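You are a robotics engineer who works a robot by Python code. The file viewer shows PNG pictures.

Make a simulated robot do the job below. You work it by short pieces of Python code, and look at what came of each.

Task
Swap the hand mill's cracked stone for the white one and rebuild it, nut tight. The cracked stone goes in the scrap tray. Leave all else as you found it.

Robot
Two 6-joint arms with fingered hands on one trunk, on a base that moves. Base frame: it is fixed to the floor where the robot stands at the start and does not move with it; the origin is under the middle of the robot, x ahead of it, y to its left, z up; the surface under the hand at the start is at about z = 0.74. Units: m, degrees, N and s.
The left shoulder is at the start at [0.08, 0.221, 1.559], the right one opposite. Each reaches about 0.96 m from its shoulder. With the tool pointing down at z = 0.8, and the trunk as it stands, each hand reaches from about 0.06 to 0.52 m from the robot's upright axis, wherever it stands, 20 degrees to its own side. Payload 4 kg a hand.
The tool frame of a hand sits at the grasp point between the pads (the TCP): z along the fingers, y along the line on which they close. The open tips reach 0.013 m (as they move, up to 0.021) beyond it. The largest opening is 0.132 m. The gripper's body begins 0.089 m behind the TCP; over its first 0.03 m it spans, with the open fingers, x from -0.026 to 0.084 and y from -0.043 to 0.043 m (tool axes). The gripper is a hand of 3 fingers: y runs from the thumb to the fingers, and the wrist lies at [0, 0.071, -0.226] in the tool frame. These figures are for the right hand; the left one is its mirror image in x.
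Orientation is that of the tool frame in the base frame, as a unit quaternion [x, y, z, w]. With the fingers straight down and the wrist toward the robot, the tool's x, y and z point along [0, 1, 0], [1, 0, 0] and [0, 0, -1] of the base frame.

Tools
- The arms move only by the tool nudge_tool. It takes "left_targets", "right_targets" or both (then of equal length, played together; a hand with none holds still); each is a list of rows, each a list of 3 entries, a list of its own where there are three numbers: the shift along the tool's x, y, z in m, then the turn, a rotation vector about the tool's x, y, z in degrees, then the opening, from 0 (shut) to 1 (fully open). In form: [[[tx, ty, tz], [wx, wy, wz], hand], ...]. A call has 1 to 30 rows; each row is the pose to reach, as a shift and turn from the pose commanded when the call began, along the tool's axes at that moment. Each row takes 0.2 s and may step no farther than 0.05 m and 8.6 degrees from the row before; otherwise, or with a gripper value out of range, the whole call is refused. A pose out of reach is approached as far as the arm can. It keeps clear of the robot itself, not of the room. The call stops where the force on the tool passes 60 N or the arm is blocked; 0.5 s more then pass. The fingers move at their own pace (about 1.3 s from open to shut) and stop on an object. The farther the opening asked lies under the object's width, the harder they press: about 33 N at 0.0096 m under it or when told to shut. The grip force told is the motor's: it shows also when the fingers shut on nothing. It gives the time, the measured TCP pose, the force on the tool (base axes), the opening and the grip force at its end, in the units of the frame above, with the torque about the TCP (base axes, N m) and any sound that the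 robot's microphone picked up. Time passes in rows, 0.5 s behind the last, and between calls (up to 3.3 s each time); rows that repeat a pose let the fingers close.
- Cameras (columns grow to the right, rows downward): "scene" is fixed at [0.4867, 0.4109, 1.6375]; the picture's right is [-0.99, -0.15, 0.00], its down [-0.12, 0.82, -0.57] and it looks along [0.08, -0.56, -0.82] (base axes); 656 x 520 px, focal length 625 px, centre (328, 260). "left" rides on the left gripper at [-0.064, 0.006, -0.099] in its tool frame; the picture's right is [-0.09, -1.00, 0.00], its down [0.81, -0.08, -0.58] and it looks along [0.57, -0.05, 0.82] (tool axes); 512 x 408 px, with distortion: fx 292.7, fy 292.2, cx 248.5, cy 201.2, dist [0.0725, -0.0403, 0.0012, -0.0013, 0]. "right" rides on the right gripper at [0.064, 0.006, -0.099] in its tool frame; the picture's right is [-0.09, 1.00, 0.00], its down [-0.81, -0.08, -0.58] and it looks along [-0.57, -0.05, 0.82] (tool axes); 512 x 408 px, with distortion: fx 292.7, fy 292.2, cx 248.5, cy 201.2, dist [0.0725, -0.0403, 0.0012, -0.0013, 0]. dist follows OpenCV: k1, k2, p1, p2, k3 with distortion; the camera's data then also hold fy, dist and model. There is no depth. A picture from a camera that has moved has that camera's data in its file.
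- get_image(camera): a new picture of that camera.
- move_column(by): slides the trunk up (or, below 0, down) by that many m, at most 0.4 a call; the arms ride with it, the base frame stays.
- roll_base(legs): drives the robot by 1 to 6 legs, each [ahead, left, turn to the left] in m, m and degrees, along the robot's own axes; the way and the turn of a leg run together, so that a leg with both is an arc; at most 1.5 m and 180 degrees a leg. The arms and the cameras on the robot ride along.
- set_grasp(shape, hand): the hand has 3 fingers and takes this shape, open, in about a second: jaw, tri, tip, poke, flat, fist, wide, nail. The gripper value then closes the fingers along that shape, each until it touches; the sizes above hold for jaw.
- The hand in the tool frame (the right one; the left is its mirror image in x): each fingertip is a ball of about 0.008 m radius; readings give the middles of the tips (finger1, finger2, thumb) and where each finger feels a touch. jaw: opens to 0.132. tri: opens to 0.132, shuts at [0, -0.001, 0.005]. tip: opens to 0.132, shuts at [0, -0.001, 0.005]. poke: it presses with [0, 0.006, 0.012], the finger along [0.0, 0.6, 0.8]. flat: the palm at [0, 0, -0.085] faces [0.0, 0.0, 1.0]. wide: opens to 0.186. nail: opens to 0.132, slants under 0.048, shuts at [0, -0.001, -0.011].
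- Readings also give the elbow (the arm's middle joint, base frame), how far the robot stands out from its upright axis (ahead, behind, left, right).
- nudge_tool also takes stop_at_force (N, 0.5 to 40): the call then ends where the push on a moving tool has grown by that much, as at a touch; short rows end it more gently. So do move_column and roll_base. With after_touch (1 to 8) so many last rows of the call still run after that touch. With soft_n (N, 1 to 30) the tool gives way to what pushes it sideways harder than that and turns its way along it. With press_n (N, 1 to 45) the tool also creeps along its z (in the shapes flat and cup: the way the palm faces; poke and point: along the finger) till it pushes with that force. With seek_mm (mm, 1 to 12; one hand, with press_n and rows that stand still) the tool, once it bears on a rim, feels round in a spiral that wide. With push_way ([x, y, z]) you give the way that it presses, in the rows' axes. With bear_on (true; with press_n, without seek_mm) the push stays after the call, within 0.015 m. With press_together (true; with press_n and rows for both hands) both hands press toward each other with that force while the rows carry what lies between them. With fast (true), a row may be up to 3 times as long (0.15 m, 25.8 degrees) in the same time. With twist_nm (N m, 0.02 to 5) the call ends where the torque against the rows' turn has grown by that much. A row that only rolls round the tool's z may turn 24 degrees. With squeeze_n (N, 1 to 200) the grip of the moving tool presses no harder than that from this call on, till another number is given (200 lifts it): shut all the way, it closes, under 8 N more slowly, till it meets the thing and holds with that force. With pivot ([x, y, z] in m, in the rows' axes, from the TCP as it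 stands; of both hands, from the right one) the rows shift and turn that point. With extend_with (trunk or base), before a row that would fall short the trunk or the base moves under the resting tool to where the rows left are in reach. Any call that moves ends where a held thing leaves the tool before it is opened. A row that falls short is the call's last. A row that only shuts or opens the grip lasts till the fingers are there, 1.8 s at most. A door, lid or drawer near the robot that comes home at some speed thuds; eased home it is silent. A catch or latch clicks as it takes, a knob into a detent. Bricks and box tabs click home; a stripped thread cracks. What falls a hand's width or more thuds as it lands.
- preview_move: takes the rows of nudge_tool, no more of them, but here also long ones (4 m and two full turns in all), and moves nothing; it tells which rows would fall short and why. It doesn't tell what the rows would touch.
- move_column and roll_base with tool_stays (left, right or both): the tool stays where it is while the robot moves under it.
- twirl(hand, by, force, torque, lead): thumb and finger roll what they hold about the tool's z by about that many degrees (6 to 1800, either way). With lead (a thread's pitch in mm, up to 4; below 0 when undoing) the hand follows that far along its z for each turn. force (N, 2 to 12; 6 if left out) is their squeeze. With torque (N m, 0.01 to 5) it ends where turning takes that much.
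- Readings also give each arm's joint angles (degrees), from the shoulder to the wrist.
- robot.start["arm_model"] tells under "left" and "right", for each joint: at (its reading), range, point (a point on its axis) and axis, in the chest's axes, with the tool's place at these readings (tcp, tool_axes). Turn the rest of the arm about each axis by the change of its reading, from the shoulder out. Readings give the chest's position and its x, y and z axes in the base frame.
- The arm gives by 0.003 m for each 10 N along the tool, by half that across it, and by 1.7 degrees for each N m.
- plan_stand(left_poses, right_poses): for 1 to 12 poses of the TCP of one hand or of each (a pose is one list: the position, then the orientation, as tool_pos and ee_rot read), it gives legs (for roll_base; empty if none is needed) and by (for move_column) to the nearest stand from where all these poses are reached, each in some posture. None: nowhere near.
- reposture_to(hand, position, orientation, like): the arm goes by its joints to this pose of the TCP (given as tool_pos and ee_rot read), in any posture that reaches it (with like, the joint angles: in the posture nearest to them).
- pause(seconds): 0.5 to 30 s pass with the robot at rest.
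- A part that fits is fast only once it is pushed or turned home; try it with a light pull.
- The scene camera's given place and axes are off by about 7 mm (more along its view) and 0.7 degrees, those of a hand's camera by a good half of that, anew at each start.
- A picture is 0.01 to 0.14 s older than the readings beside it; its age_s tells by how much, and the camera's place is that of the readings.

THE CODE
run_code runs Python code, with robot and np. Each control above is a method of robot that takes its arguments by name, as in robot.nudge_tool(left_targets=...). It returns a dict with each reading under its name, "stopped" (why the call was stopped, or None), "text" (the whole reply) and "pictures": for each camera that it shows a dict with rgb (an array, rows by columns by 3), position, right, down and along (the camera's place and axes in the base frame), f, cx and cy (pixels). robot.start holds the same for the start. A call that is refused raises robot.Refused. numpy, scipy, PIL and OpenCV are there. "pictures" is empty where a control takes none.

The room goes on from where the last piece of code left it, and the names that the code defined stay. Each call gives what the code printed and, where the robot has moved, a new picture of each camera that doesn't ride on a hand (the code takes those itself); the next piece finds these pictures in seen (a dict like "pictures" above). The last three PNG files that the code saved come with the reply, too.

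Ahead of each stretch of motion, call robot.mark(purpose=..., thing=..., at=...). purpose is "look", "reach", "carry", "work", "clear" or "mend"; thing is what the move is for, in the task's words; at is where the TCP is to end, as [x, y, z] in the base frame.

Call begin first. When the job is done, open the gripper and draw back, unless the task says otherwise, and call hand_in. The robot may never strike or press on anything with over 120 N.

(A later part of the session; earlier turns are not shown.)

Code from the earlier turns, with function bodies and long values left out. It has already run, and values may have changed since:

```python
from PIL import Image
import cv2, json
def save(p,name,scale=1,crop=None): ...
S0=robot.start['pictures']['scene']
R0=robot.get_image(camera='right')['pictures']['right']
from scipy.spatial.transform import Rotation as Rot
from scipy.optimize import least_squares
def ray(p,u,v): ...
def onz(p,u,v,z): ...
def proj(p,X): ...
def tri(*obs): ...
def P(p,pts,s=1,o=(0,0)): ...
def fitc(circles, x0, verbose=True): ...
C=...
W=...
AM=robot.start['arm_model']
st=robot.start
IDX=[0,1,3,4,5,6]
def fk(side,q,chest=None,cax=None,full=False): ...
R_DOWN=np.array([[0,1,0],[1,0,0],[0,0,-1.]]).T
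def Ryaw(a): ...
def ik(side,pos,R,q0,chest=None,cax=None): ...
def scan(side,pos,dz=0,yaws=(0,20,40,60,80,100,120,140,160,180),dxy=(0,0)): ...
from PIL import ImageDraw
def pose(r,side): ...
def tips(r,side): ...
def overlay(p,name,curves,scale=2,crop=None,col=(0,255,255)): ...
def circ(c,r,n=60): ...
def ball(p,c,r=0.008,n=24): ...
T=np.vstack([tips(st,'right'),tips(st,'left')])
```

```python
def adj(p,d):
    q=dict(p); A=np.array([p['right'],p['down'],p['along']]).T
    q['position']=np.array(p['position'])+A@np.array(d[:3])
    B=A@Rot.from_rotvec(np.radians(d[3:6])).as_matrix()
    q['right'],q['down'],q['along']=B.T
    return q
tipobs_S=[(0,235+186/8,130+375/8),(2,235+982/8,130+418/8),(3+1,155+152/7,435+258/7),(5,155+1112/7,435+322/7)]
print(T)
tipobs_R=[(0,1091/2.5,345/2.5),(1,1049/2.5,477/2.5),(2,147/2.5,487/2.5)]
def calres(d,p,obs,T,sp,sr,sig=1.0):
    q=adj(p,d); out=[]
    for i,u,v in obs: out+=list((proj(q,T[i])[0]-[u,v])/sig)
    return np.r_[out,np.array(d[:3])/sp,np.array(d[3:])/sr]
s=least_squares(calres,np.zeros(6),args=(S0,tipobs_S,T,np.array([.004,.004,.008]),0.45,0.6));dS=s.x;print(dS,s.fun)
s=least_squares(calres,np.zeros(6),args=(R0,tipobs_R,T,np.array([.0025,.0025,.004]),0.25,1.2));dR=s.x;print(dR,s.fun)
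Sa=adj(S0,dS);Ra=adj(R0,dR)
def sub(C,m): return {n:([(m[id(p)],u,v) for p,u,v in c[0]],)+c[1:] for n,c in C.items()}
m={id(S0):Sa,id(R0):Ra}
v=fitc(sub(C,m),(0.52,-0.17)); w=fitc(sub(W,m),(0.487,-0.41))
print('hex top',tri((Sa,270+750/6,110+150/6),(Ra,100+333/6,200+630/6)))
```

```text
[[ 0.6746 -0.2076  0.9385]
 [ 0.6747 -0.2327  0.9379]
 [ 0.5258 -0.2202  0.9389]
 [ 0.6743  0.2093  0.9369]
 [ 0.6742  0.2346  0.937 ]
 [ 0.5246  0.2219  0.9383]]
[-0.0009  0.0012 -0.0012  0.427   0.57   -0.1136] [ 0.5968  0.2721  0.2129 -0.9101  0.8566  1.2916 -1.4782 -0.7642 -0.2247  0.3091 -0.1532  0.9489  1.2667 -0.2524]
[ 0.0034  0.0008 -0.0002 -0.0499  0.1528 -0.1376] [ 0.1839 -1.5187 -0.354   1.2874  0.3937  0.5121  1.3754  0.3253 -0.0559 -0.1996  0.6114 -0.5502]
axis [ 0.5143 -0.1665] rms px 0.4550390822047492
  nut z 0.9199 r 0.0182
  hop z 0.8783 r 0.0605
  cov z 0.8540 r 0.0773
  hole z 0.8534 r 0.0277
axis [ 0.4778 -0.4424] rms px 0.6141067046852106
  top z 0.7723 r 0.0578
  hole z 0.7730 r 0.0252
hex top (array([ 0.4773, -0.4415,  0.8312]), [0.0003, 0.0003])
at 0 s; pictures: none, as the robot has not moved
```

```python
AX=np.array([0.5143,-0.1665])
print('tray corner near',tri((Sa,270+128/6,110+475/6),(Ra,757/2.5,470/2.5)))
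print('box top corner',tri((Sa,500/2,303/2),(Ra,920/2.5,430/2.5)))
for n,(u,v) in dict(corner=(511,185),e1=(460,310),e2=(345,520),e3=(341,120),e4=(257,92),b1=(279,303),b2=(428,265),b3=(360,335)).items(): print(n,onz(Sa,u,v,0.742))
for n,(u,v) in dict(t1=(757,470),t2=(630,722),t3=(925,795)).items(): print(n,onz(Ra,u/2.5,v/2.5,0.772))
for n,(u,v) in dict(t1=(586,378),t4=(528,196),t5=(422,300)).items(): print(n,onz(Sa,u/2,v/2,0.772))
for z in (0.895,0.9,0.905):
    a=onz(Sa,305+825/10,150+375/10,z); d=a[:2]-AX; print('knob base',a,np.linalg.norm(d),np.degrees(np.arctan2(d[1],d[0])))
    e=[onz(Ra,x/5,y/5,z) for x,y in [(82,490),(170,890),(255,450),(318,860)]]; print(np.array(e))
for z in (0.94,0.95,0.96): print('knob top',onz(Sa,305+862/10,150+125/10,z))
# top-down view of the table plane
def ortho(p,z,x0,x1,y0,y1,res,name=None):
    xs=np.arange(x1,x0,-res);ys=np.arange(y1,y0,-res)
    X,Y=np.meshgrid(xs,ys,indexing='ij');uv=proj(p,np.stack([X.ravel(),Y.ravel(),np.full(X.size,z)],1))-0.5
    im=cv2.remap(p['rgb'],uv[:,0].reshape(X.shape).astype('f4'),uv[:,1].reshape(X.shape).astype('f4'),cv2.INTER_CUBIC)
    if name: Image.fromarray(im).save(name)
    return im
im=Image.fromarray(ortho(Sa,0.742,0.2,1.0,-0.7,0.4,0.001));d=ImageDraw.Draw(im)
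for x in np.arange(0.2,1.01,0.1): d.line([0,(1-x)*1000,1100,(1-x)*1000],fill=(0,0,255));d.text((2,(1-x)*1000-12),'%.1f'%x,fill=(255,255,0))
for y in np.arange(-0.7,0.41,0.1): d.line([(0.4-y)*1000,0,(0.4-y)*1000,800],fill=(0,0,255));d.text(((0.4-y)*1000+2,2),'%.1f'%y,fill=(255,255,0))
im.save('a.png')
```

```text
tray corner near (array([ 0.6533, -0.3339,  0.7732]), [0.0002, 0.0002])
box top corner (array([ 0.6691, -0.222 ,  0.9579]), [0.024, 0.024])
corner [ 0.2451 -0.434   0.742 ]
e1 [ 0.3363 -0.1406  0.742 ]
e2 [0.484  0.2138 0.742 ]
e3 [ 0.5907 -0.5636  0.742 ]
e4 [ 0.7807 -0.6227  0.742 ]
b1 [ 0.6359 -0.1099  0.742 ]
b2 [ 0.3935 -0.2238  0.742 ]
b3 [ 0.4954 -0.0699  0.742 ]
t1 [ 0.6533 -0.3347  0.772 ]
t2 [ 0.5841 -0.4984  0.772 ]
t3 [ 0.7579 -0.5804  0.772 ]
t1 [ 0.6507 -0.3358  0.772 ]
t4 [ 0.7528 -0.572   0.772 ]
t5 [ 0.8238 -0.4102  0.772 ]
knob base [ 0.4804 -0.2548  0.895 ] 0.0945810119122583 -110.99102262181374
[[ 0.4956 -0.1906  0.895 ]
 [ 0.4815 -0.2339  0.895 ]
 [ 0.5136 -0.1884  0.895 ]
 [ 0.4994 -0.2316  0.895 ]]
knob base [ 0.4805 -0.2503  0.9   ] 0.0903827979178477 -111.98385542634949
[[ 0.4995 -0.1895  0.9   ]
 [ 0.4858 -0.2314  0.9   ]
 [ 0.5168 -0.1873  0.9   ]
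 [ 0.5031 -0.2291  0.9   ]]
knob base [ 0.4805 -0.2458  0.905 ] 0.08621436094357673 -113.07304853493606
[[ 0.5034 -0.1884  0.905 ]
 [ 0.4902 -0.2288  0.905 ]
 [ 0.5201 -0.1863  0.905 ]
 [ 0.5069 -0.2266  0.905 ]]
knob top [ 0.4797 -0.266   0.94  ]
knob top [ 0.4798 -0.2563  0.95  ]
knob top [ 0.4799 -0.2465  0.96  ]
at 0 s; pictures: a.png
```

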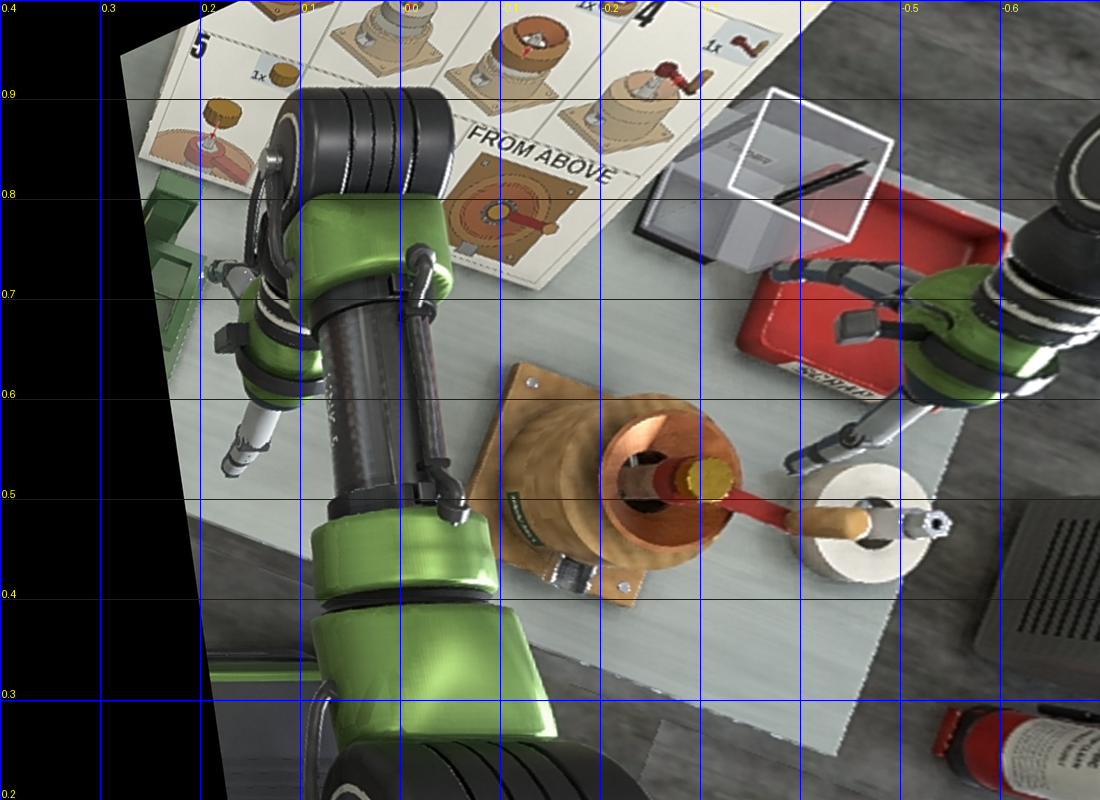

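```python
def chk(side,pos,yaw,dz,dxy=(0,0)):
    ch=np.array(st['chest position'])+[dxy[0],dxy[1],dz]
    q0=[0,10,0,70,-35*np.sign(yaw)*(1 if side=='right' else -1),-90,-yaw*(1 if side=='right' else -1)*0.85]
    q,e=ik(side,np.array(pos),Ryaw(yaw),q0,ch)
    return '%s %s yaw %d: %s %s'%(side,pos,yaw,np.round(q[IDX]),'ERR %.2f'%e if e>0.02 else '')
for dz in (-0.05,-0.1,-0.15):
    print('dz',dz)
    for yaw in (-90,-110,-130):
      for pos in [(0.514,-0.166,0.86),(0.514,-0.166,1.03),(0.57,0.03,0.79),(0.70,-0.455,0.80),(0.478,-0.442,0.80)]:
        print(' ',chk('right',pos,yaw,dz))
    for yaw in (-20,):
      for pos in [(0.514,-0.166,0.897),(0.514,-0.166,0.95),(0.55,0.2,0.98)]:
        print(' ',chk('left',pos,yaw,dz))
```

```text
dz -0.05
  right (0.514, -0.166, 0.86) yaw -90: [  2.   9.  77.  40. -89.  86.] 
  right (0.514, -0.166, 1.03) yaw -90: [   2.   11.  104.   43. -110.  105.] 
  right (0.57, 0.03, 0.79) yaw -90: [-20.  37.  20.  49. -53.  81.] 
  right (0.7, -0.455, 0.8) yaw -90: [ 25.  47.  12.  37. -65.  46.] ERR 8.93
  right (0.478, -0.442, 0.8) yaw -90: [ 36.  24.  45.  31. -95.  49.] 
  right (0.514, -0.166, 0.86) yaw -110: [  2.   5.  82.  39. -76. 103.] 
  right (0.514, -0.166, 1.03) yaw -110: [  2.   7. 108.  38. -99. 120.] 
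  right (0.57, 0.03, 0.79) yaw -110: [-21.  28.  37.  43. -45. 105.] 
  right (0.7, -0.455, 0.8) yaw -110: [ 26.  46.  12.  45. -57.  58.] ERR 7.76
  right (0.478, -0.442, 0.8) yaw -110: [ 38.  19.  53.  38. -87.  65.] 
  right (0.514, -0.166, 0.86) yaw -130: [ -0.   2.  86.  33. -64. 122.] 
  right (0.514, -0.166, 1.03) yaw -130: [ -0.   4. 112.  30. -88. 137.] 
  right (0.57, 0.03, 0.79) yaw -130: [-24.  24.  44.  30. -34. 134.] 
  right (0.7, -0.455, 0.8) yaw -130: [ 26.  45.  12.  52. -47.  71.] ERR 6.52
  right (0.478, -0.442, 0.8) yaw -130: [ 38.  14.  60.  41. -77.  81.] 
  left (0.514, -0.166, 0.897) yaw -20: [-39.  53.  12.  13. -98.  17.] ERR 2.27
  left (0.514, -0.166, 0.95) yaw -20: [ -39.   57.   12.   13. -106.   19.] ERR 0.56
  left (0.55, 0.2, 0.98) yaw -20: [  -4.   15.   83.  -14. -115.  -24.] ERR 9.08
dz -0.1
  right (0.514, -0.166, 0.86) yaw -90: [  2.   8.  87.  40. -95.  92.] 
  right (0.514, -0.166, 1.03) yaw -90: [   2.   14.  109.   45. -115.  111.] ERR 0.21
  right (0.57, 0.03, 0.79) yaw -90: [-20.  27.  48.  42. -66.  95.] 
  right (0.7, -0.455, 0.8) yaw -90: [ 25.  50.  12.  36. -71.  49.] ERR 6.73
  right (0.478, -0.442, 0.8) yaw -90: [  36.   20.   60.   32. -104.   55.] 
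  right (0.514, -0.166, 0.86) yaw -110: [  2.   4.  91.  38. -83. 108.] 
  right (0.514, -0.166, 1.03) yaw -110: [   2.   10.  113.   39. -105.  125.] 
  right (0.57, 0.03, 0.79) yaw -110: [-21.  22.  56.  36. -55. 116.] 
  right (0.7, -0.455, 0.8) yaw -110: [ 26.  50.  12.  43. -63.  62.] ERR 5.48
  right (0.478, -0.442, 0.8) yaw -110: [ 38.  16.  66.  38. -95.  72.] 
  right (0.514, -0.166, 0.86) yaw -130: [ -0.   1.  95.  31. -71. 126.] 
  right (0.514, -0.166, 1.03) yaw -130: [ -0.   8. 117.  30. -95. 141.] 
  right (0.57, 0.03, 0.79) yaw -130: [-24.  19.  60.  24. -45. 142.] 
  right (0.7, -0.455, 0.8) yaw -130: [ 26.  49.  12.  48. -53.  76.] ERR 4.14
  right (0.478, -0.442, 0.8) yaw -130: [ 38.  12.  72.  40. -84.  88.] 
  left (0.514, -0.166, 0.897) yaw -20: [ -39.   57.   12.   13. -105.   19.] ERR 0.65
  left (0.514, -0.166, 0.95) yaw -20: [ -39.   58.   18.   14. -115.   21.] ERR 0.78
  left (0.55, 0.2, 0.98) yaw -20: [  -4.   10.   96.  -15. -115.  -26.] ERR 11.67
dz -0.15
  right (0.514, -0.166, 0.86) yaw -90: [   2.    9.   95.   41. -101.   97.] 
  right (0.514, -0.166, 1.03) yaw -90: [   2.   15.  115.   48. -115.  116.] ERR 2.22
  right (0.57, 0.03, 0.79) yaw -90: [-20.  24.  62.  39. -74. 103.] 
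  right (0.7, -0.455, 0.8) yaw -90: [ 26.  54.  12.  36. -78.  52.] ERR 4.82
  right (0.478, -0.442, 0.8) yaw -90: [  36.   18.   72.   34. -112.   61.] 
  right (0.514, -0.166, 0.86) yaw -110: [  2.   5.  99.  38. -89. 113.] 
  right (0.514, -0.166, 1.03) yaw -110: [   2.   15.  117.   41. -111.  131.] 
  right (0.57, 0.03, 0.79) yaw -110: [-21.  20.  68.  33. -63. 123.] 
  right (0.7, -0.455, 0.8) yaw -110: [ 26.  53.  12.  42. -69.  66.] ERR 3.49
  right (0.478, -0.442, 0.8) yaw -110: [  38.   14.   77.   39. -102.   77.] 
  right (0.514, -0.166, 0.86) yaw -130: [ -0.   2. 103.  30. -78. 131.] 
  right (0.514, -0.166, 1.03) yaw -130: [  -0.   12.  121.   30. -103.  145.] 
  right (0.57, 0.03, 0.79) yaw -130: [-24.  17.  72.  21. -54. 147.] 
  right (0.7, -0.455, 0.8) yaw -130: [ 26.  53.  12.  46. -59.  81.] ERR 2.07
  right (0.478, -0.442, 0.8) yaw -130: [ 38.  10.  82.  40. -91.  93.] 
  left (0.514, -0.166, 0.897) yaw -20: [ -39.   57.   19.   14. -115.   21.] ERR 0.69
  left (0.514, -0.166, 0.95) yaw -20: [ -39.   69.    2.   13. -113.   20.] ERR 1.85
  left (0.55, 0.2, 0.98) yaw -20: [  -4.    7.  106.  -16. -115.  -28.] ERR 14.01
at 0 s; pictures: none, as the robot has not moved
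```

```python
def ikbest(side,pos,R,ch,seeds=None):
    best=None
    for q0 in seeds or [[-38,50,0,20,25,-95,30],[0,20,0,60,30,-80,90],[20,40,0,30,40,-50,100]]:
        q,e=ik(side,np.array(pos),R,q0,ch)
        if best is None or e<best[1]-1e-3: best=(q,e)
    return best
for dz in (-0.06,-0.08,-0.1,-0.12,-0.14):
    ch=np.array(st['chest position'])+[0,0,dz]
    for yaw in (-10,0,10,20):
        o=[]
        for z in (0.895,0.94):
            q,e=ikbest('left',(0.514,-0.166,z),Ryaw(yaw),ch); o.append('%s %.2f'%(np.round(q[IDX]),e))
        print(dz,yaw,*o)
    for yaw in (-140,-160,-180):
        q,e=ik('right',np.array((0.692,-0.448,0.80)),Ryaw(yaw),[25,40,0,30,40,-50,100],ch); print('   R',yaw,np.round(q[IDX]),round(e,2))
```

```text
-0.06 -10 [-38.  53.  12.  18. -98.  26.] 1.72 [ -38.   57.   12.   18. -104.   27.] 0.27
-0.06 0 [-38.  53.  12.  23. -95.  33.] 1.34 [ -37.   53.   20.   24. -105.   37.] 0.00
-0.06 10 [-37.  53.  12.  28. -93.  41.] 0.87 [ -37.   48.   30.   29. -106.   48.] 0.00
-0.06 20 [-36.  53.  12.  32. -89.  48.] 0.33 [ -36.   44.   38.   33. -104.   58.] 0.00
   R -140 [ 25.  45.  12.  53. -43.  79.] 4.76
   R -160 [ 24.  45.  12.  53. -31.  95.] 3.66
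   R -180 [ 22.  44.  12.  44. -20. 121.] 2.89
-0.08 -10 [ -38.   55.   12.   18. -101.   26.] 1.05 [ -38.   52.   25.   19. -113.   30.] 0.00
-0.08 0 [-37.  55.  12.  23. -98.  34.] 0.67 [ -37.   49.   32.   25. -112.   40.] 0.00
-0.08 10 [-37.  54.  12.  28. -95.  42.] 0.20 [ -37.   45.   38.   30. -110.   50.] 0.00
-0.08 20 [-36.  47.  26.  32. -97.  53.] 0.00 [ -36.   42.   44.   34. -108.   60.] 0.00
   R -140 [ 25.  47.  12.  51. -45.  82.] 3.77
   R -160 [ 24.  46.  12.  50. -34.  98.] 2.62
   R -180 [ 23.  46.  12.  39. -22. 125.] 1.81
-0.1 -10 [ -38.   56.   12.   18. -103.   27.] 0.42 [ -38.   53.   26.   20. -115.   31.] 0.56
-0.1 0 [ -37.   56.   12.   23. -101.   35.] 0.04 [ -37.   49.   34.   26. -115.   42.] 0.44
-0.1 10 [ -37.   48.   28.   29. -104.   47.] 0.00 [ -37.   44.   44.   31. -114.   53.] 0.00
-0.1 20 [ -36.   44.   36.   33. -103.   57.] 0.00 [ -36.   42.   48.   35. -111.   63.] 0.00
   R -140 [ 26.  48.  12.  49. -48.  84.] 2.83
   R -160 [ 24.  48.  12.  48. -36. 102.] 1.65
   R -180 [ 23.  47.  12.  36. -25. 129.] 0.8
-0.12 -10 [ -38.   63.    2.   18. -101.   26.] 0.00 [ -38.   66.    2.   18. -106.   27.] 1.21
-0.12 0 [ -37.   49.   30.   25. -111.   40.] 0.00 [ -38.   53.   28.   26. -115.   42.] 1.41
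-0.12 10 [ -37.   46.   36.   30. -109.   50.] 0.00 [ -37.   46.   43.   31. -115.   54.] 0.94
-0.12 20 [ -36.   43.   42.   34. -107.   60.] 0.00 [ -36.   41.   52.   36. -114.   65.] 0.00
   R -140 [ 26.  50.  12.  48. -50.  86.] 1.95
   R -160 [ 25.  49.  12.  45. -39. 105.] 0.73
   R -180 [ 23.  45.  20.  29. -31. 137.] 0.0
-0.14 -10 [ -38.   52.   27.   20. -115.   31.] 0.34 [ -38.   68.    2.   19. -109.   28.] 1.69
-0.14 0 [ -37.   48.   36.   26. -115.   42.] 0.17 [ -37.   67.    2.   24. -107.   37.] 2.10
-0.14 10 [ -37.   44.   42.   31. -113.   52.] 0.00 [ -37.   50.   38.   32. -115.   55.] 2.06
-0.14 20 [ -36.   42.   47.   35. -110.   62.] 0.00 [ -36.   42.   54.   36. -115.   67.] 0.75
   R -140 [ 26.  51.  12.  46. -53.  88.] 1.12
   R -160 [ 25.  47.  20.  40. -44. 111.] 0.0
   R -180 [ 23.  40.  34.  23. -39. 143.] 0.0
at 0 s; pictures: none, as the robot has not moved
```

```python
from scipy.interpolate import PchipInterpolator
CMD={s:dict(p=pose(st,s)[0].copy(),R=pose(st,s)[1].copy(),g=1.0) for s in ('left','right')}
LAST=[st]
def yawof(R): return np.degrees(np.arctan2(R[1,1],R[0,1]))
def show(r,sides=('right',)):
    print('t',r['t'],'stopped:',r['stopped'],'chest z',r['chest position'][2])
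    for s in sides:
        p,R=pose(r,s)
        print(' ',s,p,'yaw %.1f'%yawof(R),'z',R[:,2],'F',r[s+'_contact_force'],'T',r[s+'_torque'],'w',r[s+'_grip_width'],'f',r[s+'_finger_force'],'q',r[s+'_joint angles'])
        print('   tips',r[s+'_fingertips'],'cmd-meas',CMD[s]['p']-p)
    known=set(st.keys())
    for k in r:
        if k not in known: print('  ',k,':',r[k])
def spline(side,keys,n,ease=True):
    # keys: (u in 0..1, pos, R, g); start is the commanded pose
    c=CMD[side]; us=[0]+[k[0] for k in keys]
    Ps=np.array([c['p']]+[k[1] for k in keys],float); G=[c['g']]+[k[3] for k in keys]
    Rs=[c['R']]+[k[2] for k in keys]
    rv=np.array([Rot.from_matrix(R@c['R'].T).as_rotvec() for R in Rs])
    t=np.arange(1,n+1)/n
    if ease: t=0.5*t+0.5*(3*t**2-2*t**3)
    f=PchipInterpolator(us,np.c_[Ps,rv,G]); Y=f(t)
    return [(y[:3],Rot.from_rotvec(y[3:6]).as_matrix()@c['R'],float(np.clip(y[6],0,1))) for y in Y]
def rows(side,path):
    c=CMD[side]
    return [[(c['R'].T@(p-c['p'])).tolist(),np.degrees(Rot.from_matrix(c['R'].T@R).as_rotvec()).tolist(),g] for p,R,g in path]
def steps(side,path):
    c=CMD[side];pp=[(c['p'],c['R'],0)]+path
    return max(np.linalg.norm(a[0]-b[0]) for a,b in zip(pp,pp[1:])),max(np.degrees(Rot.from_matrix(a[1].T@b[1]).magnitude()) for a,b in zip(pp,pp[1:]))
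def sync(r,s):
    CMD[s]['p'],CMD[s]['R']=pose(r,s)
def prev(**kw):
    for s,p in kw.items(): print(s,'steps',steps(s,p))
    r=robot.preview_move(**{s+'_targets':rows(s,p) for s,p in kw.items()}); print(r['text'])
def go(left=None,right=None,quiet=False,**opt):
    kw={s:p for s,p in (('left',left),('right',right)) if p is not None}
    r=robot.nudge_tool(**{s+'_targets':rows(s,p) for s,p in kw.items()},**opt)
    for s,p in kw.items():
        CMD[s].update(p=np.array(p[-1][0],float),R=p[-1][1],g=p[-1][2])
        if r['stopped'] or 'press_n' in opt or 'soft_n' in opt: sync(r,s)
    LAST[0]=r
    if not quiet: show(r,tuple(kw))
    return r
def V(*a): return np.array(a,float)
YR=-120
path=spline('right',[(0.3,V(0.592,-0.205,0.965),Ryaw(-40),0.85),(0.65,V(0.545,-0.175,0.99),Ryaw(-84),0.65),(1,V(0.5143,-0.1665,0.975),Ryaw(YR),0.5)],20)
prev(right=path)
q=st['right_joint angles']
for p,R,g in path:
    q,e=ik('right',p-[0.005,0,0],R,q); print(p,round(yawof(R)),np.round(q[IDX]),round(e,2))
```

```text
right steps (np.float64(0.013185870197634883), np.float64(8.013072248324088))
right hand would fall short: row 2, 3, 4, 5, 6, 7, 8, 9, 10, 11 (row 2: joint 5 at its end (1 is at the shoulder); short by 0.004 m and 2.0 degrees; another posture of the arm reaches the last pose; with extend_with the robot looks for a place from which the rows are in reach)
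right fingertips at the last pose, as now bent (base frame): [[0.486, -0.238, 0.97], [0.465, -0.226, 0.97], [0.55, -0.102, 0.972]]
[ 0.6006 -0.2189  0.9454] -4 [   0.   40.   35.    2. -115.    4.] 0.19
[ 0.6002 -0.2175  0.948 ] -9 [   1.   40.   35.    6. -115.    9.] 0.36
[ 0.5994 -0.2157  0.951 ] -14 [   1.   40.   36.    9. -115.   14.] 0.56
[ 0.598  -0.2135  0.9543] -21 [   2.   39.   38.   13. -115.   20.] 0.76
[ 0.5962 -0.2107  0.958 ] -27 [   2.   37.   42.   18. -115.   28.] 0.9
[ 0.5939 -0.2076  0.962 ] -35 [   3.   34.   48.   22. -115.   36.] 0.85
[ 0.5911 -0.2039  0.9662] -42 [   3.   31.   54.   27. -115.   44.] 0.51
[ 0.5855 -0.199   0.9714] -50 [   3.   28.   61.   31. -115.   53.] 0.0
[ 0.577  -0.1928  0.9772] -58 [   4.   24.   67.   35. -113.   62.] 0.0
[ 0.567  -0.1864  0.9828] -66 [   3.   21.   73.   37. -110.   71.] 0.0
[ 0.5568 -0.1805  0.9873] -74 [   3.   18.   79.   39. -107.   79.] 0.0
[ 0.548  -0.1762  0.9897] -81 [   3.   15.   83.   40. -104.   86.] 0.0
[ 0.5414 -0.1737  0.9899] -88 [   3.   12.   86.   41. -100.   92.] 0.0
[ 0.5356 -0.1717  0.9892] -94 [  3.  10.  89.  40. -96.  97.] 0.0
[ 0.5304 -0.1699  0.9879] -100 [  3.   8.  91.  40. -93. 102.] 0.0
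[ 0.5258 -0.1685  0.9859] -105 [  2.   6.  93.  39. -89. 106.] 0.0
[ 0.5219 -0.1675  0.9834] -110 [  2.   5.  95.  38. -86. 110.] 0.0
[ 0.5187 -0.1669  0.9806] -114 [  2.   4.  96.  37. -83. 113.] 0.0
[ 0.5162 -0.1666  0.9777] -117 [  1.   3.  96.  36. -81. 116.] 0.0
[ 0.5143 -0.1665  0.975 ] -120 [  1.   2.  97.  35. -79. 118.] 0.0
at 0 s; pictures: scene
```

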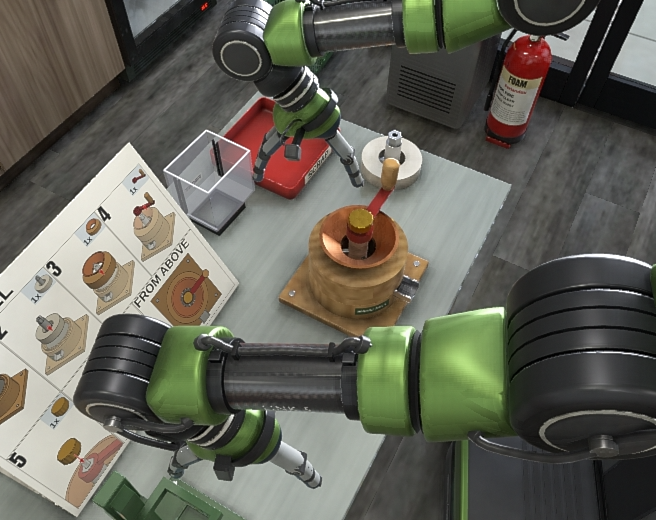

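```python
def lean(a,az=0):
    ax=np.array([np.sin(np.radians(az)),-np.cos(np.radians(az)),0]); return Rot.from_rotvec(ax*np.radians(a)).as_matrix()
path=spline('right',[(0.3,V(0.595,-0.205,0.975),lean(11)@Ryaw(-38),0.85),(0.65,V(0.55,-0.175,0.99),lean(5)@Ryaw(-84),0.65),(1,V(0.5143,-0.1665,0.975),Ryaw(YR),0.5)],20)
prev(right=path)
q=st['right_joint angles']
for p,R,g in path:
    q,e=ik('right',p-[0.005,0,0],R,q); print(p,round(yawof(R)),np.round(q[IDX]),round(e,2),p+R@[0,-(0.009+0.066*g),0.008],p+R@[0,(0.009+0.066*g),0.008])
```

```text
right steps (np.float64(0.01196931299934687), np.float64(8.598892564351681))
right hand would fall short: row 1, 2, 3, 4, 5, 6, 7, 8, 9, 10, 11, 12, 13, 14 (row 1: joint 5 at its end (1 is at the shoulder); short by 0.004 m and 3.0 degrees; another posture of the arm reaches the last pose; with extend_with the robot looks for a place from which the rows are in reach)
right fingertips at the last pose, as now bent (base frame): [[0.486, -0.238, 0.97], [0.465, -0.226, 0.97], [0.55, -0.102, 0.972]]
[ 0.6006 -0.2189  0.9471] -4 [   0.   38.   38.    3. -115.    3.] 0.49 [ 0.5269 -0.2142  0.9371] [ 0.6748 -0.2234  0.9412]
[ 0.6004 -0.2175  0.9517] -8 [   1.   36.   43.    6. -115.    7.] 0.93 [ 0.5287 -0.2073  0.9393] [ 0.673  -0.2275  0.9481]
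[ 0.5999 -0.2157  0.9568] -13 [   2.   32.   50.    9. -115.   13.] 1.22 [ 0.5312 -0.1992  0.9421] [ 0.6701 -0.2319  0.9555]
[ 0.599  -0.2135  0.9621] -19 [   2.   29.   57.   14. -115.   19.] 1.18 [ 0.5344 -0.1903  0.9456] [ 0.6658 -0.2363  0.9628]
[ 0.5978 -0.2107  0.9673] -26 [   3.   26.   64.   18. -115.   26.] 0.83 [ 0.5383 -0.181   0.9496] [ 0.6601 -0.2402  0.9693]
[ 0.5963 -0.2076  0.9721] -33 [   3.   24.   68.   22. -115.   33.] 0.27 [ 0.5427 -0.1716  0.954 ] [ 0.6529 -0.2434  0.9744]
[ 0.5943 -0.2039  0.976 ] -41 [   3.   22.   71.   25. -114.   41.] 0.0 [ 0.5474 -0.1624  0.9586] [ 0.6443 -0.2455  0.9776]
[ 0.5895 -0.199   0.9797] -49 [   3.   21.   74.   29. -112.   49.] 0.0 [ 0.5501 -0.1527  0.9638] [ 0.6318 -0.2454  0.9798]
[ 0.5817 -0.1928  0.9833] -57 [   3.   19.   77.   33. -110.   58.] 0.0 [ 0.5504 -0.1431  0.9693] [ 0.6155 -0.2428  0.9814]
[ 0.5721 -0.1864  0.9864] -65 [   3.   17.   80.   36. -107.   67.] 0.0 [ 0.5492 -0.1345  0.9744] [ 0.5972 -0.2385  0.9824]
[ 0.5621 -0.1805  0.9887] -73 [   3.   14.   84.   38. -104.   76.] 0.0 [ 0.5473 -0.128   0.9785] [ 0.5787 -0.2332  0.9829]
[ 0.5532 -0.1762  0.9899] -81 [   3.   12.   87.   40. -101.   83.] 0.0 [ 0.5457 -0.1241  0.981 ] [ 0.5622 -0.2283  0.9828]
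[ 0.5462 -0.1737  0.9899] -88 [  3.  10.  89.  41. -97.  89.] 0.0 [ 0.5449 -0.1229  0.9818] [ 0.5487 -0.2245  0.9819]
[ 0.5398 -0.1717  0.989 ] -94 [  3.   8.  91.  40. -93.  95.] 0.0 [ 0.544  -0.1228  0.9814] [ 0.5366 -0.2205  0.9806]
[ 0.534  -0.1699  0.9874] -100 [  3.   7.  93.  40. -90. 100.] 0.0 [ 0.5428 -0.1232  0.98  ] [ 0.526  -0.2165  0.9788]
[ 0.5287 -0.1685  0.9852] -106 [  2.   5.  94.  39. -87. 105.] 0.0 [ 0.5413 -0.1242  0.9778] [ 0.5168 -0.2127  0.9766]
[ 0.5241 -0.1675  0.9827] -110 [  2.   4.  95.  38. -85. 109.] 0.0 [ 0.5397 -0.1256  0.9752] [ 0.5089 -0.2094  0.9742]
[ 0.5201 -0.1669  0.98  ] -114 [  2.   3.  96.  37. -82. 113.] 0.0 [ 0.5381 -0.1271  0.9723] [ 0.5025 -0.2066  0.9716]
[ 0.5169 -0.1666  0.9774] -117 [  1.   3.  96.  36. -81. 116.] 0.0 [ 0.5366 -0.1287  0.9695] [ 0.4973 -0.2045  0.9692]
[ 0.5143 -0.1665  0.975 ] -120 [  1.   2.  97.  35. -79. 118.] 0.0 [ 0.5353 -0.1301  0.967 ] [ 0.4933 -0.2029  0.967 ]
at 0 s; pictures: scene
```

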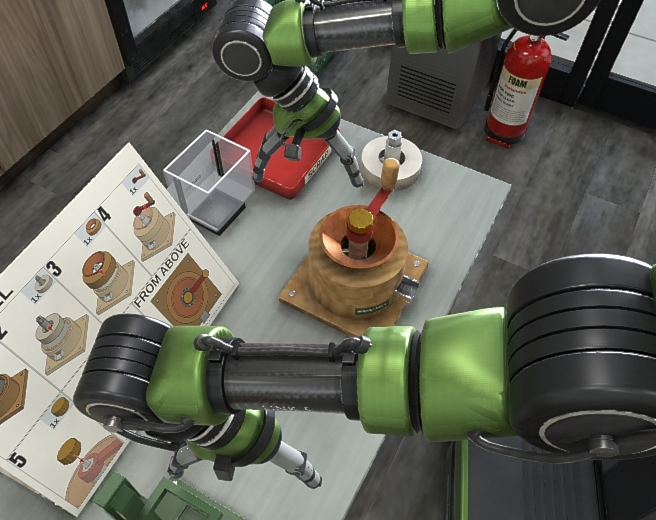

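```python
path=spline('right',[(0.3,V(0.612,-0.215,0.948),Ryaw(-40),0.75),(0.5,V(0.595,-0.195,0.968),Ryaw(-66),0.62),(0.75,V(0.545,-0.172,0.982),Ryaw(-97),0.55),(1,V(0.5143,-0.1665,0.975),Ryaw(YR),0.5)],20)
prev(right=path)
q=st['right_joint angles']
for p,R,g in path:
    q,e=ik('right',p-[0.005,0,0],R,q); print(p,round(yawof(R)),np.round(q[IDX]),round(e,2),p+R@[0,-(0.009+0.066*g),0.008],p+R@[0,(0.009+0.066*g),0.008])
```

```text
right steps (np.float64(0.015782464064685336), np.float64(8.055873789350649))
every row is in reach
right fingertips at the last pose, as now bent (base frame): [[0.486, -0.238, 0.97], [0.465, -0.226, 0.97], [0.55, -0.102, 0.972]]
[ 0.6036 -0.2198  0.9433] -4 [   0.   40.   34.    2. -114.    4.] 0.0 [ 0.5305 -0.2149  0.9354] [ 0.6767 -0.2248  0.9353]
[ 0.6064 -0.2196  0.9435] -9 [   1.   41.   33.    5. -113.    8.] 0.0 [ 0.5361 -0.209   0.9356] [ 0.6767 -0.2303  0.9355]
[ 0.6088 -0.2192  0.9439] -14 [   2.   42.   32.    9. -113.   13.] 0.0 [ 0.5422 -0.2024  0.936 ] [ 0.6754 -0.2361  0.9359]
[ 0.6106 -0.2185  0.9446] -20 [   2.   41.   33.   12. -112.   19.] 0.0 [ 0.5486 -0.1955  0.9366] [ 0.6725 -0.2416  0.9366]
[ 0.6116 -0.2175  0.9456] -27 [   3.   40.   35.   17. -111.   25.] 0.0 [ 0.5552 -0.1885  0.9376] [ 0.6679 -0.2465  0.9376]
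[ 0.612  -0.2162  0.9469] -34 [   4.   39.   38.   21. -111.   32.] 0.0 [ 0.562  -0.1819  0.9389] [ 0.6619 -0.2504  0.9389]
[ 0.6118 -0.2144  0.9487] -42 [   4.   37.   41.   25. -110.   40.] 0.0 [ 0.569  -0.1757  0.9407] [ 0.6547 -0.2531  0.9407]
[ 0.6086 -0.2094  0.954 ] -50 [   4.   34.   48.   29. -109.   49.] 0.0 [ 0.5734 -0.1674  0.946 ] [ 0.6438 -0.2514  0.946 ]
[ 0.6024 -0.2021  0.9616] -58 [   4.   30.   55.   33. -108.   58.] 0.0 [ 0.5748 -0.1579  0.9536] [ 0.63   -0.2462  0.9536]
[ 0.595 -0.195  0.968] -66 [   4.   26.   62.   36. -107.   67.] 0.0 [ 0.5747 -0.1494  0.96  ] [ 0.6153 -0.2406  0.96  ]
[ 0.5849 -0.1885  0.9727] -74 [   4.   23.   69.   38. -104.   75.] 0.0 [ 0.5716 -0.1419  0.9647] [ 0.5982 -0.2351  0.9647]
[ 0.5713 -0.1817  0.9772] -82 [   4.   18.   76.   40. -101.   84.] 0.0 [ 0.5648 -0.1349  0.9692] [ 0.5779 -0.2285  0.9692]
[ 0.5575 -0.176   0.9805] -90 [  3.  15.  82.  40. -97.  91.] 0.0 [ 0.5571 -0.1297  0.9725] [ 0.5579 -0.2223  0.9725]
[ 0.5463 -0.1723  0.982 ] -96 [  3.  11.  86.  40. -94.  98.] 0.0 [ 0.5511 -0.1271  0.974 ] [ 0.5414 -0.2175  0.974 ]
[ 0.5381 -0.1704  0.9819] -102 [  3.   9.  89.  39. -91. 103.] 0.0 [ 0.5472 -0.1267  0.9739] [ 0.5289 -0.214   0.9739]
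[ 0.531  -0.1688  0.9813] -107 [  2.   7.  92.  38. -88. 107.] 0.0 [ 0.5437 -0.1269  0.9733] [ 0.5183 -0.2108  0.9733]
[ 0.5251 -0.1677  0.9802] -111 [  2.   5.  94.  38. -85. 111.] 0.0 [ 0.5408 -0.1274  0.9722] [ 0.5095 -0.208   0.9722]
[ 0.5204 -0.167   0.9786] -115 [  2.   4.  95.  37. -83. 114.] 0.0 [ 0.5384 -0.1282  0.9706] [ 0.5025 -0.2057  0.9706]
[ 0.5169 -0.1666  0.9768] -118 [  1.   3.  96.  36. -81. 116.] 0.0 [ 0.5366 -0.1292  0.9688] [ 0.4972 -0.204   0.9688]
[ 0.5143 -0.1665  0.975 ] -120 [  1.   2.  97.  35. -79. 118.] 0.0 [ 0.5353 -0.1301  0.967 ] [ 0.4933 -0.2029  0.967 ]
at 0 s; pictures: scene
```

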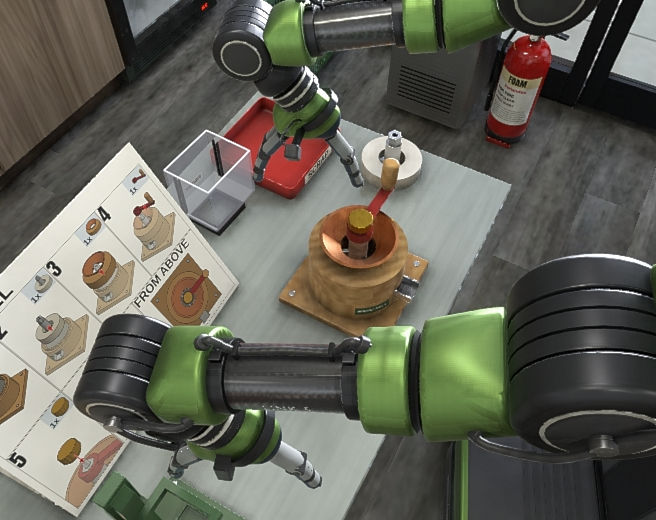

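```python
robot.mark(purpose='reach',thing='nut',at=[0.5143,-0.1665,0.918])
r=robot.set_grasp(shape='tip',hand='right'); show(r)
r=go(right=path)
PICS=[]
def snap(cam='right',name=None,scale=2):
    r=robot.get_image(camera=cam); p=r['pictures'][cam]; p['reading']=LAST[0]; p['cam']=cam; PICS.append(p)
    if name: save(p,name,scale)
    return p
R1=snap('right','a.png',2.5)
print(r['text'])
```

```text
t 0.9 stopped: None chest z 1.5591
  right [ 0.6007 -0.2202  0.9429] yaw -0.0 z [-0.0014 -0.0014 -1.    ] F [0.0, -0.3, 0.4] T [0.05, 0.04, -0.01] w 0.1321 f 0.0 q [0.0, 39.0, 0.0, 36.8, 0.0, -115.7, 0.0]
   tips [[0.0123, 0.0739, 0.0047], [-0.0128, 0.074, 0.0053], [-0.0003, -0.0749, 0.0045]] cmd-meas [0.     0.0003 0.0004]
t 6.2 stopped: None chest z 1.559
  right [ 0.5121 -0.169   0.9744] yaw -119.9 z [-0.0014  0.0024 -1.    ] F [0.3, 0.4, -0.4] T [0.02, 0.01, -0.02] w 0.0661 f 0.1 q [1.3, 1.7, 0.0, 97.4, 35.2, -79.3, 118.2]
   tips [[0.0121, 0.0406, 0.0055], [-0.0111, 0.0407, 0.0055], [0.0008, -0.0423, 0.0037]] cmd-meas [0.0022 0.0025 0.0006]
   right joints allow a turn about the tool's z of : [40.0, -60.0]
t: 6.2
left_tool_pos: [0.5998, 0.2213, 0.9417]
left_ee_rot: [0.707, 0.708, -0.001, -0.001]
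left_contact_force: [0.4, -0.1, 0.0]
left_torque: [0.03, -0.01, -0.03]
left_grip_width: 0.1317
left_finger_force: 0.1
left_shape: jaw
left_fingertips: [[-0.0124, 0.0741, 0.005], [0.0129, 0.074, 0.0049], [0.0004, -0.0756, 0.0036]]
left_joint angles: [0.0, 39.1, 0.0, 36.6, 0.0, -115.6, 0.1]
left_elbow: [0.3451, 0.2192, 1.2916]
right_tool_pos: [0.5121, -0.169, 0.9744]
right_ee_rot: [0.966, -0.258, -0.001, -0.001]
right_contact_force: [0.3, 0.4, -0.4]
right_torque: [0.02, 0.01, -0.02]
right_grip_width: 0.0661
right_finger_force: 0.1
right_shape: tip
right_fingertips: [[0.0121, 0.0406, 0.0055], [-0.0111, 0.0407, 0.0055], [0.0008, -0.0423, 0.0037]]
right_joint angles: [1.3, 1.7, 0.0, 97.4, 35.2, -79.3, 118.2]
right_elbow: [0.1309, -0.2218, 1.1838]
right joints allow a turn about the tool's z of: [40.0, -60.0]
trunk travel left (down, up): [-0.811, 0.029]
robot x, y, heading: [-0.0044, 0.0012, -0.3]
stands out: [0.726, 0.29, 0.293, 0.294]
chest position: [0.0041, -0.0005, 1.559]
chest axes: [[1.0, 0.0, -0.0028], [0.0, 1.0, 0.0], [0.0028, 0.0, 1.0]]
at 6 s; pictures: scene, a.png
```

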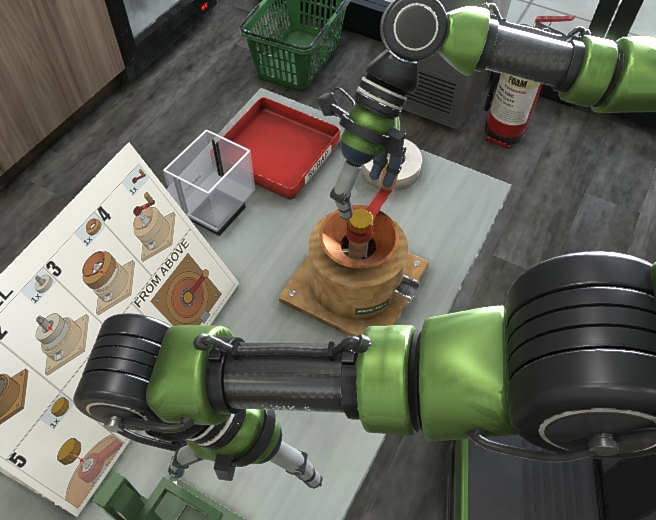

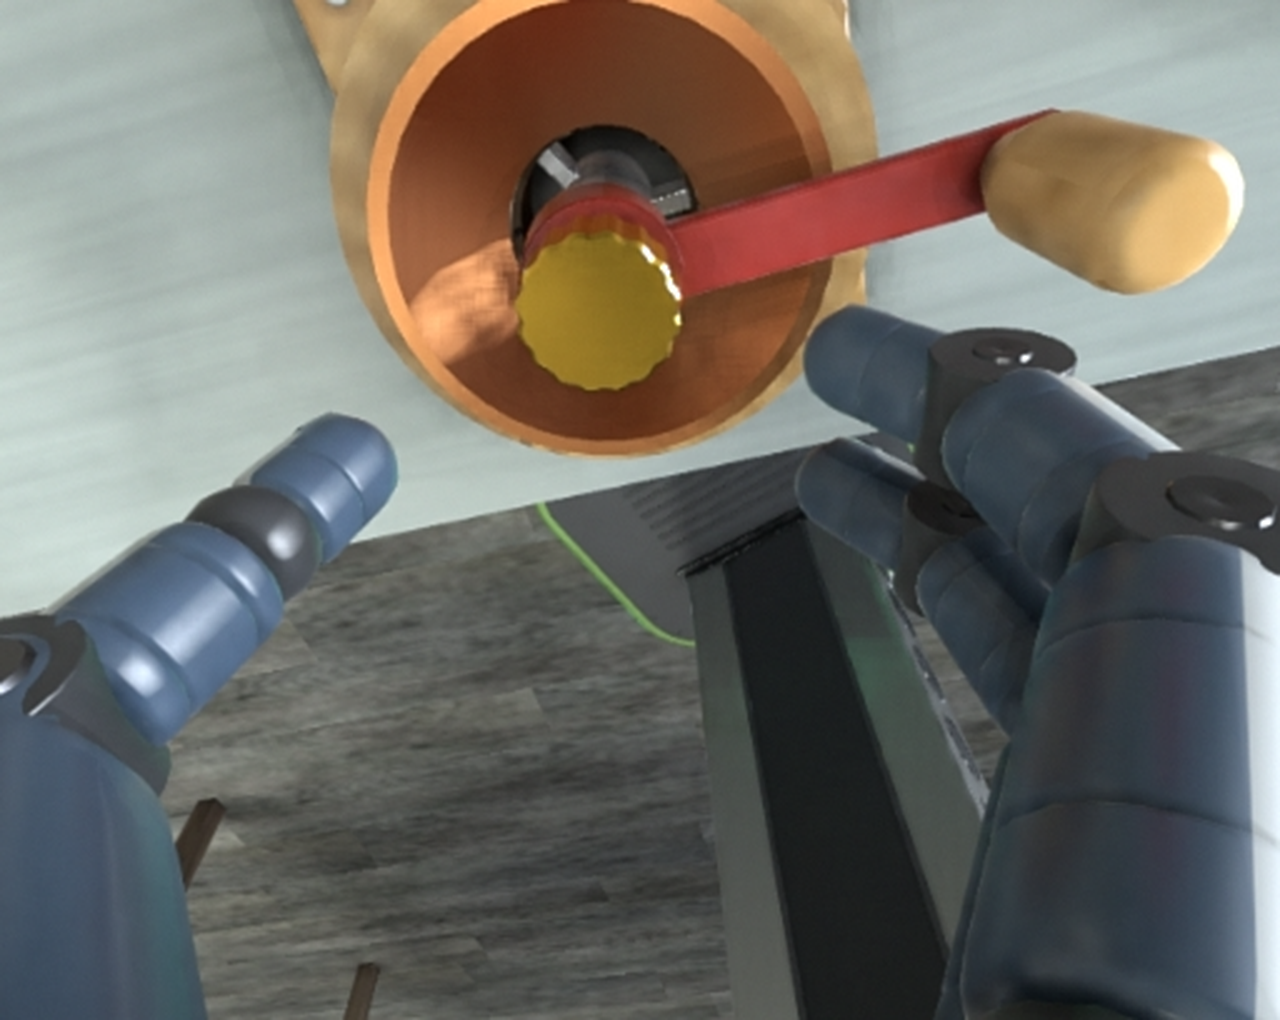

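```python
R1a=adj(R1,dR)
cs=[circ([v[0],v[1],v[2+2*i]],v[3+2*i],90) for i in range(4)]
overlay(R1a,'a.png',cs+[ball(R1a,t) for t in tips(LAST[0],'right')],4,(90,0,390,230))
save(R1,'b.png',8,(190,40,300,170))
```

```text
Traceback (most recent call last):
  File "code16", line 3, in <module>
    cs=[circ([v[0],v[1],v[2+2*i]],v[3+2*i],90) for i in range(4)]
              ~^^^
TypeError: 'int' object is not subscriptable
at 6 s; pictures: none, as the robot has not moved
```

```python
mv=fitc(sub(C,m),(0.52,-0.17),False)
cs=[circ([mv[0],mv[1],mv[2+2*i]],mv[3+2*i],90) for i in range(4)]
overlay(R1a,'a.png',cs+[ball(R1a,t) for t in tips(LAST[0],'right')],4,(90,0,390,230))
save(R1,'b.png',8,(190,40,300,170))
```

```text
at 6 s; pictures: a.png, b.png
```

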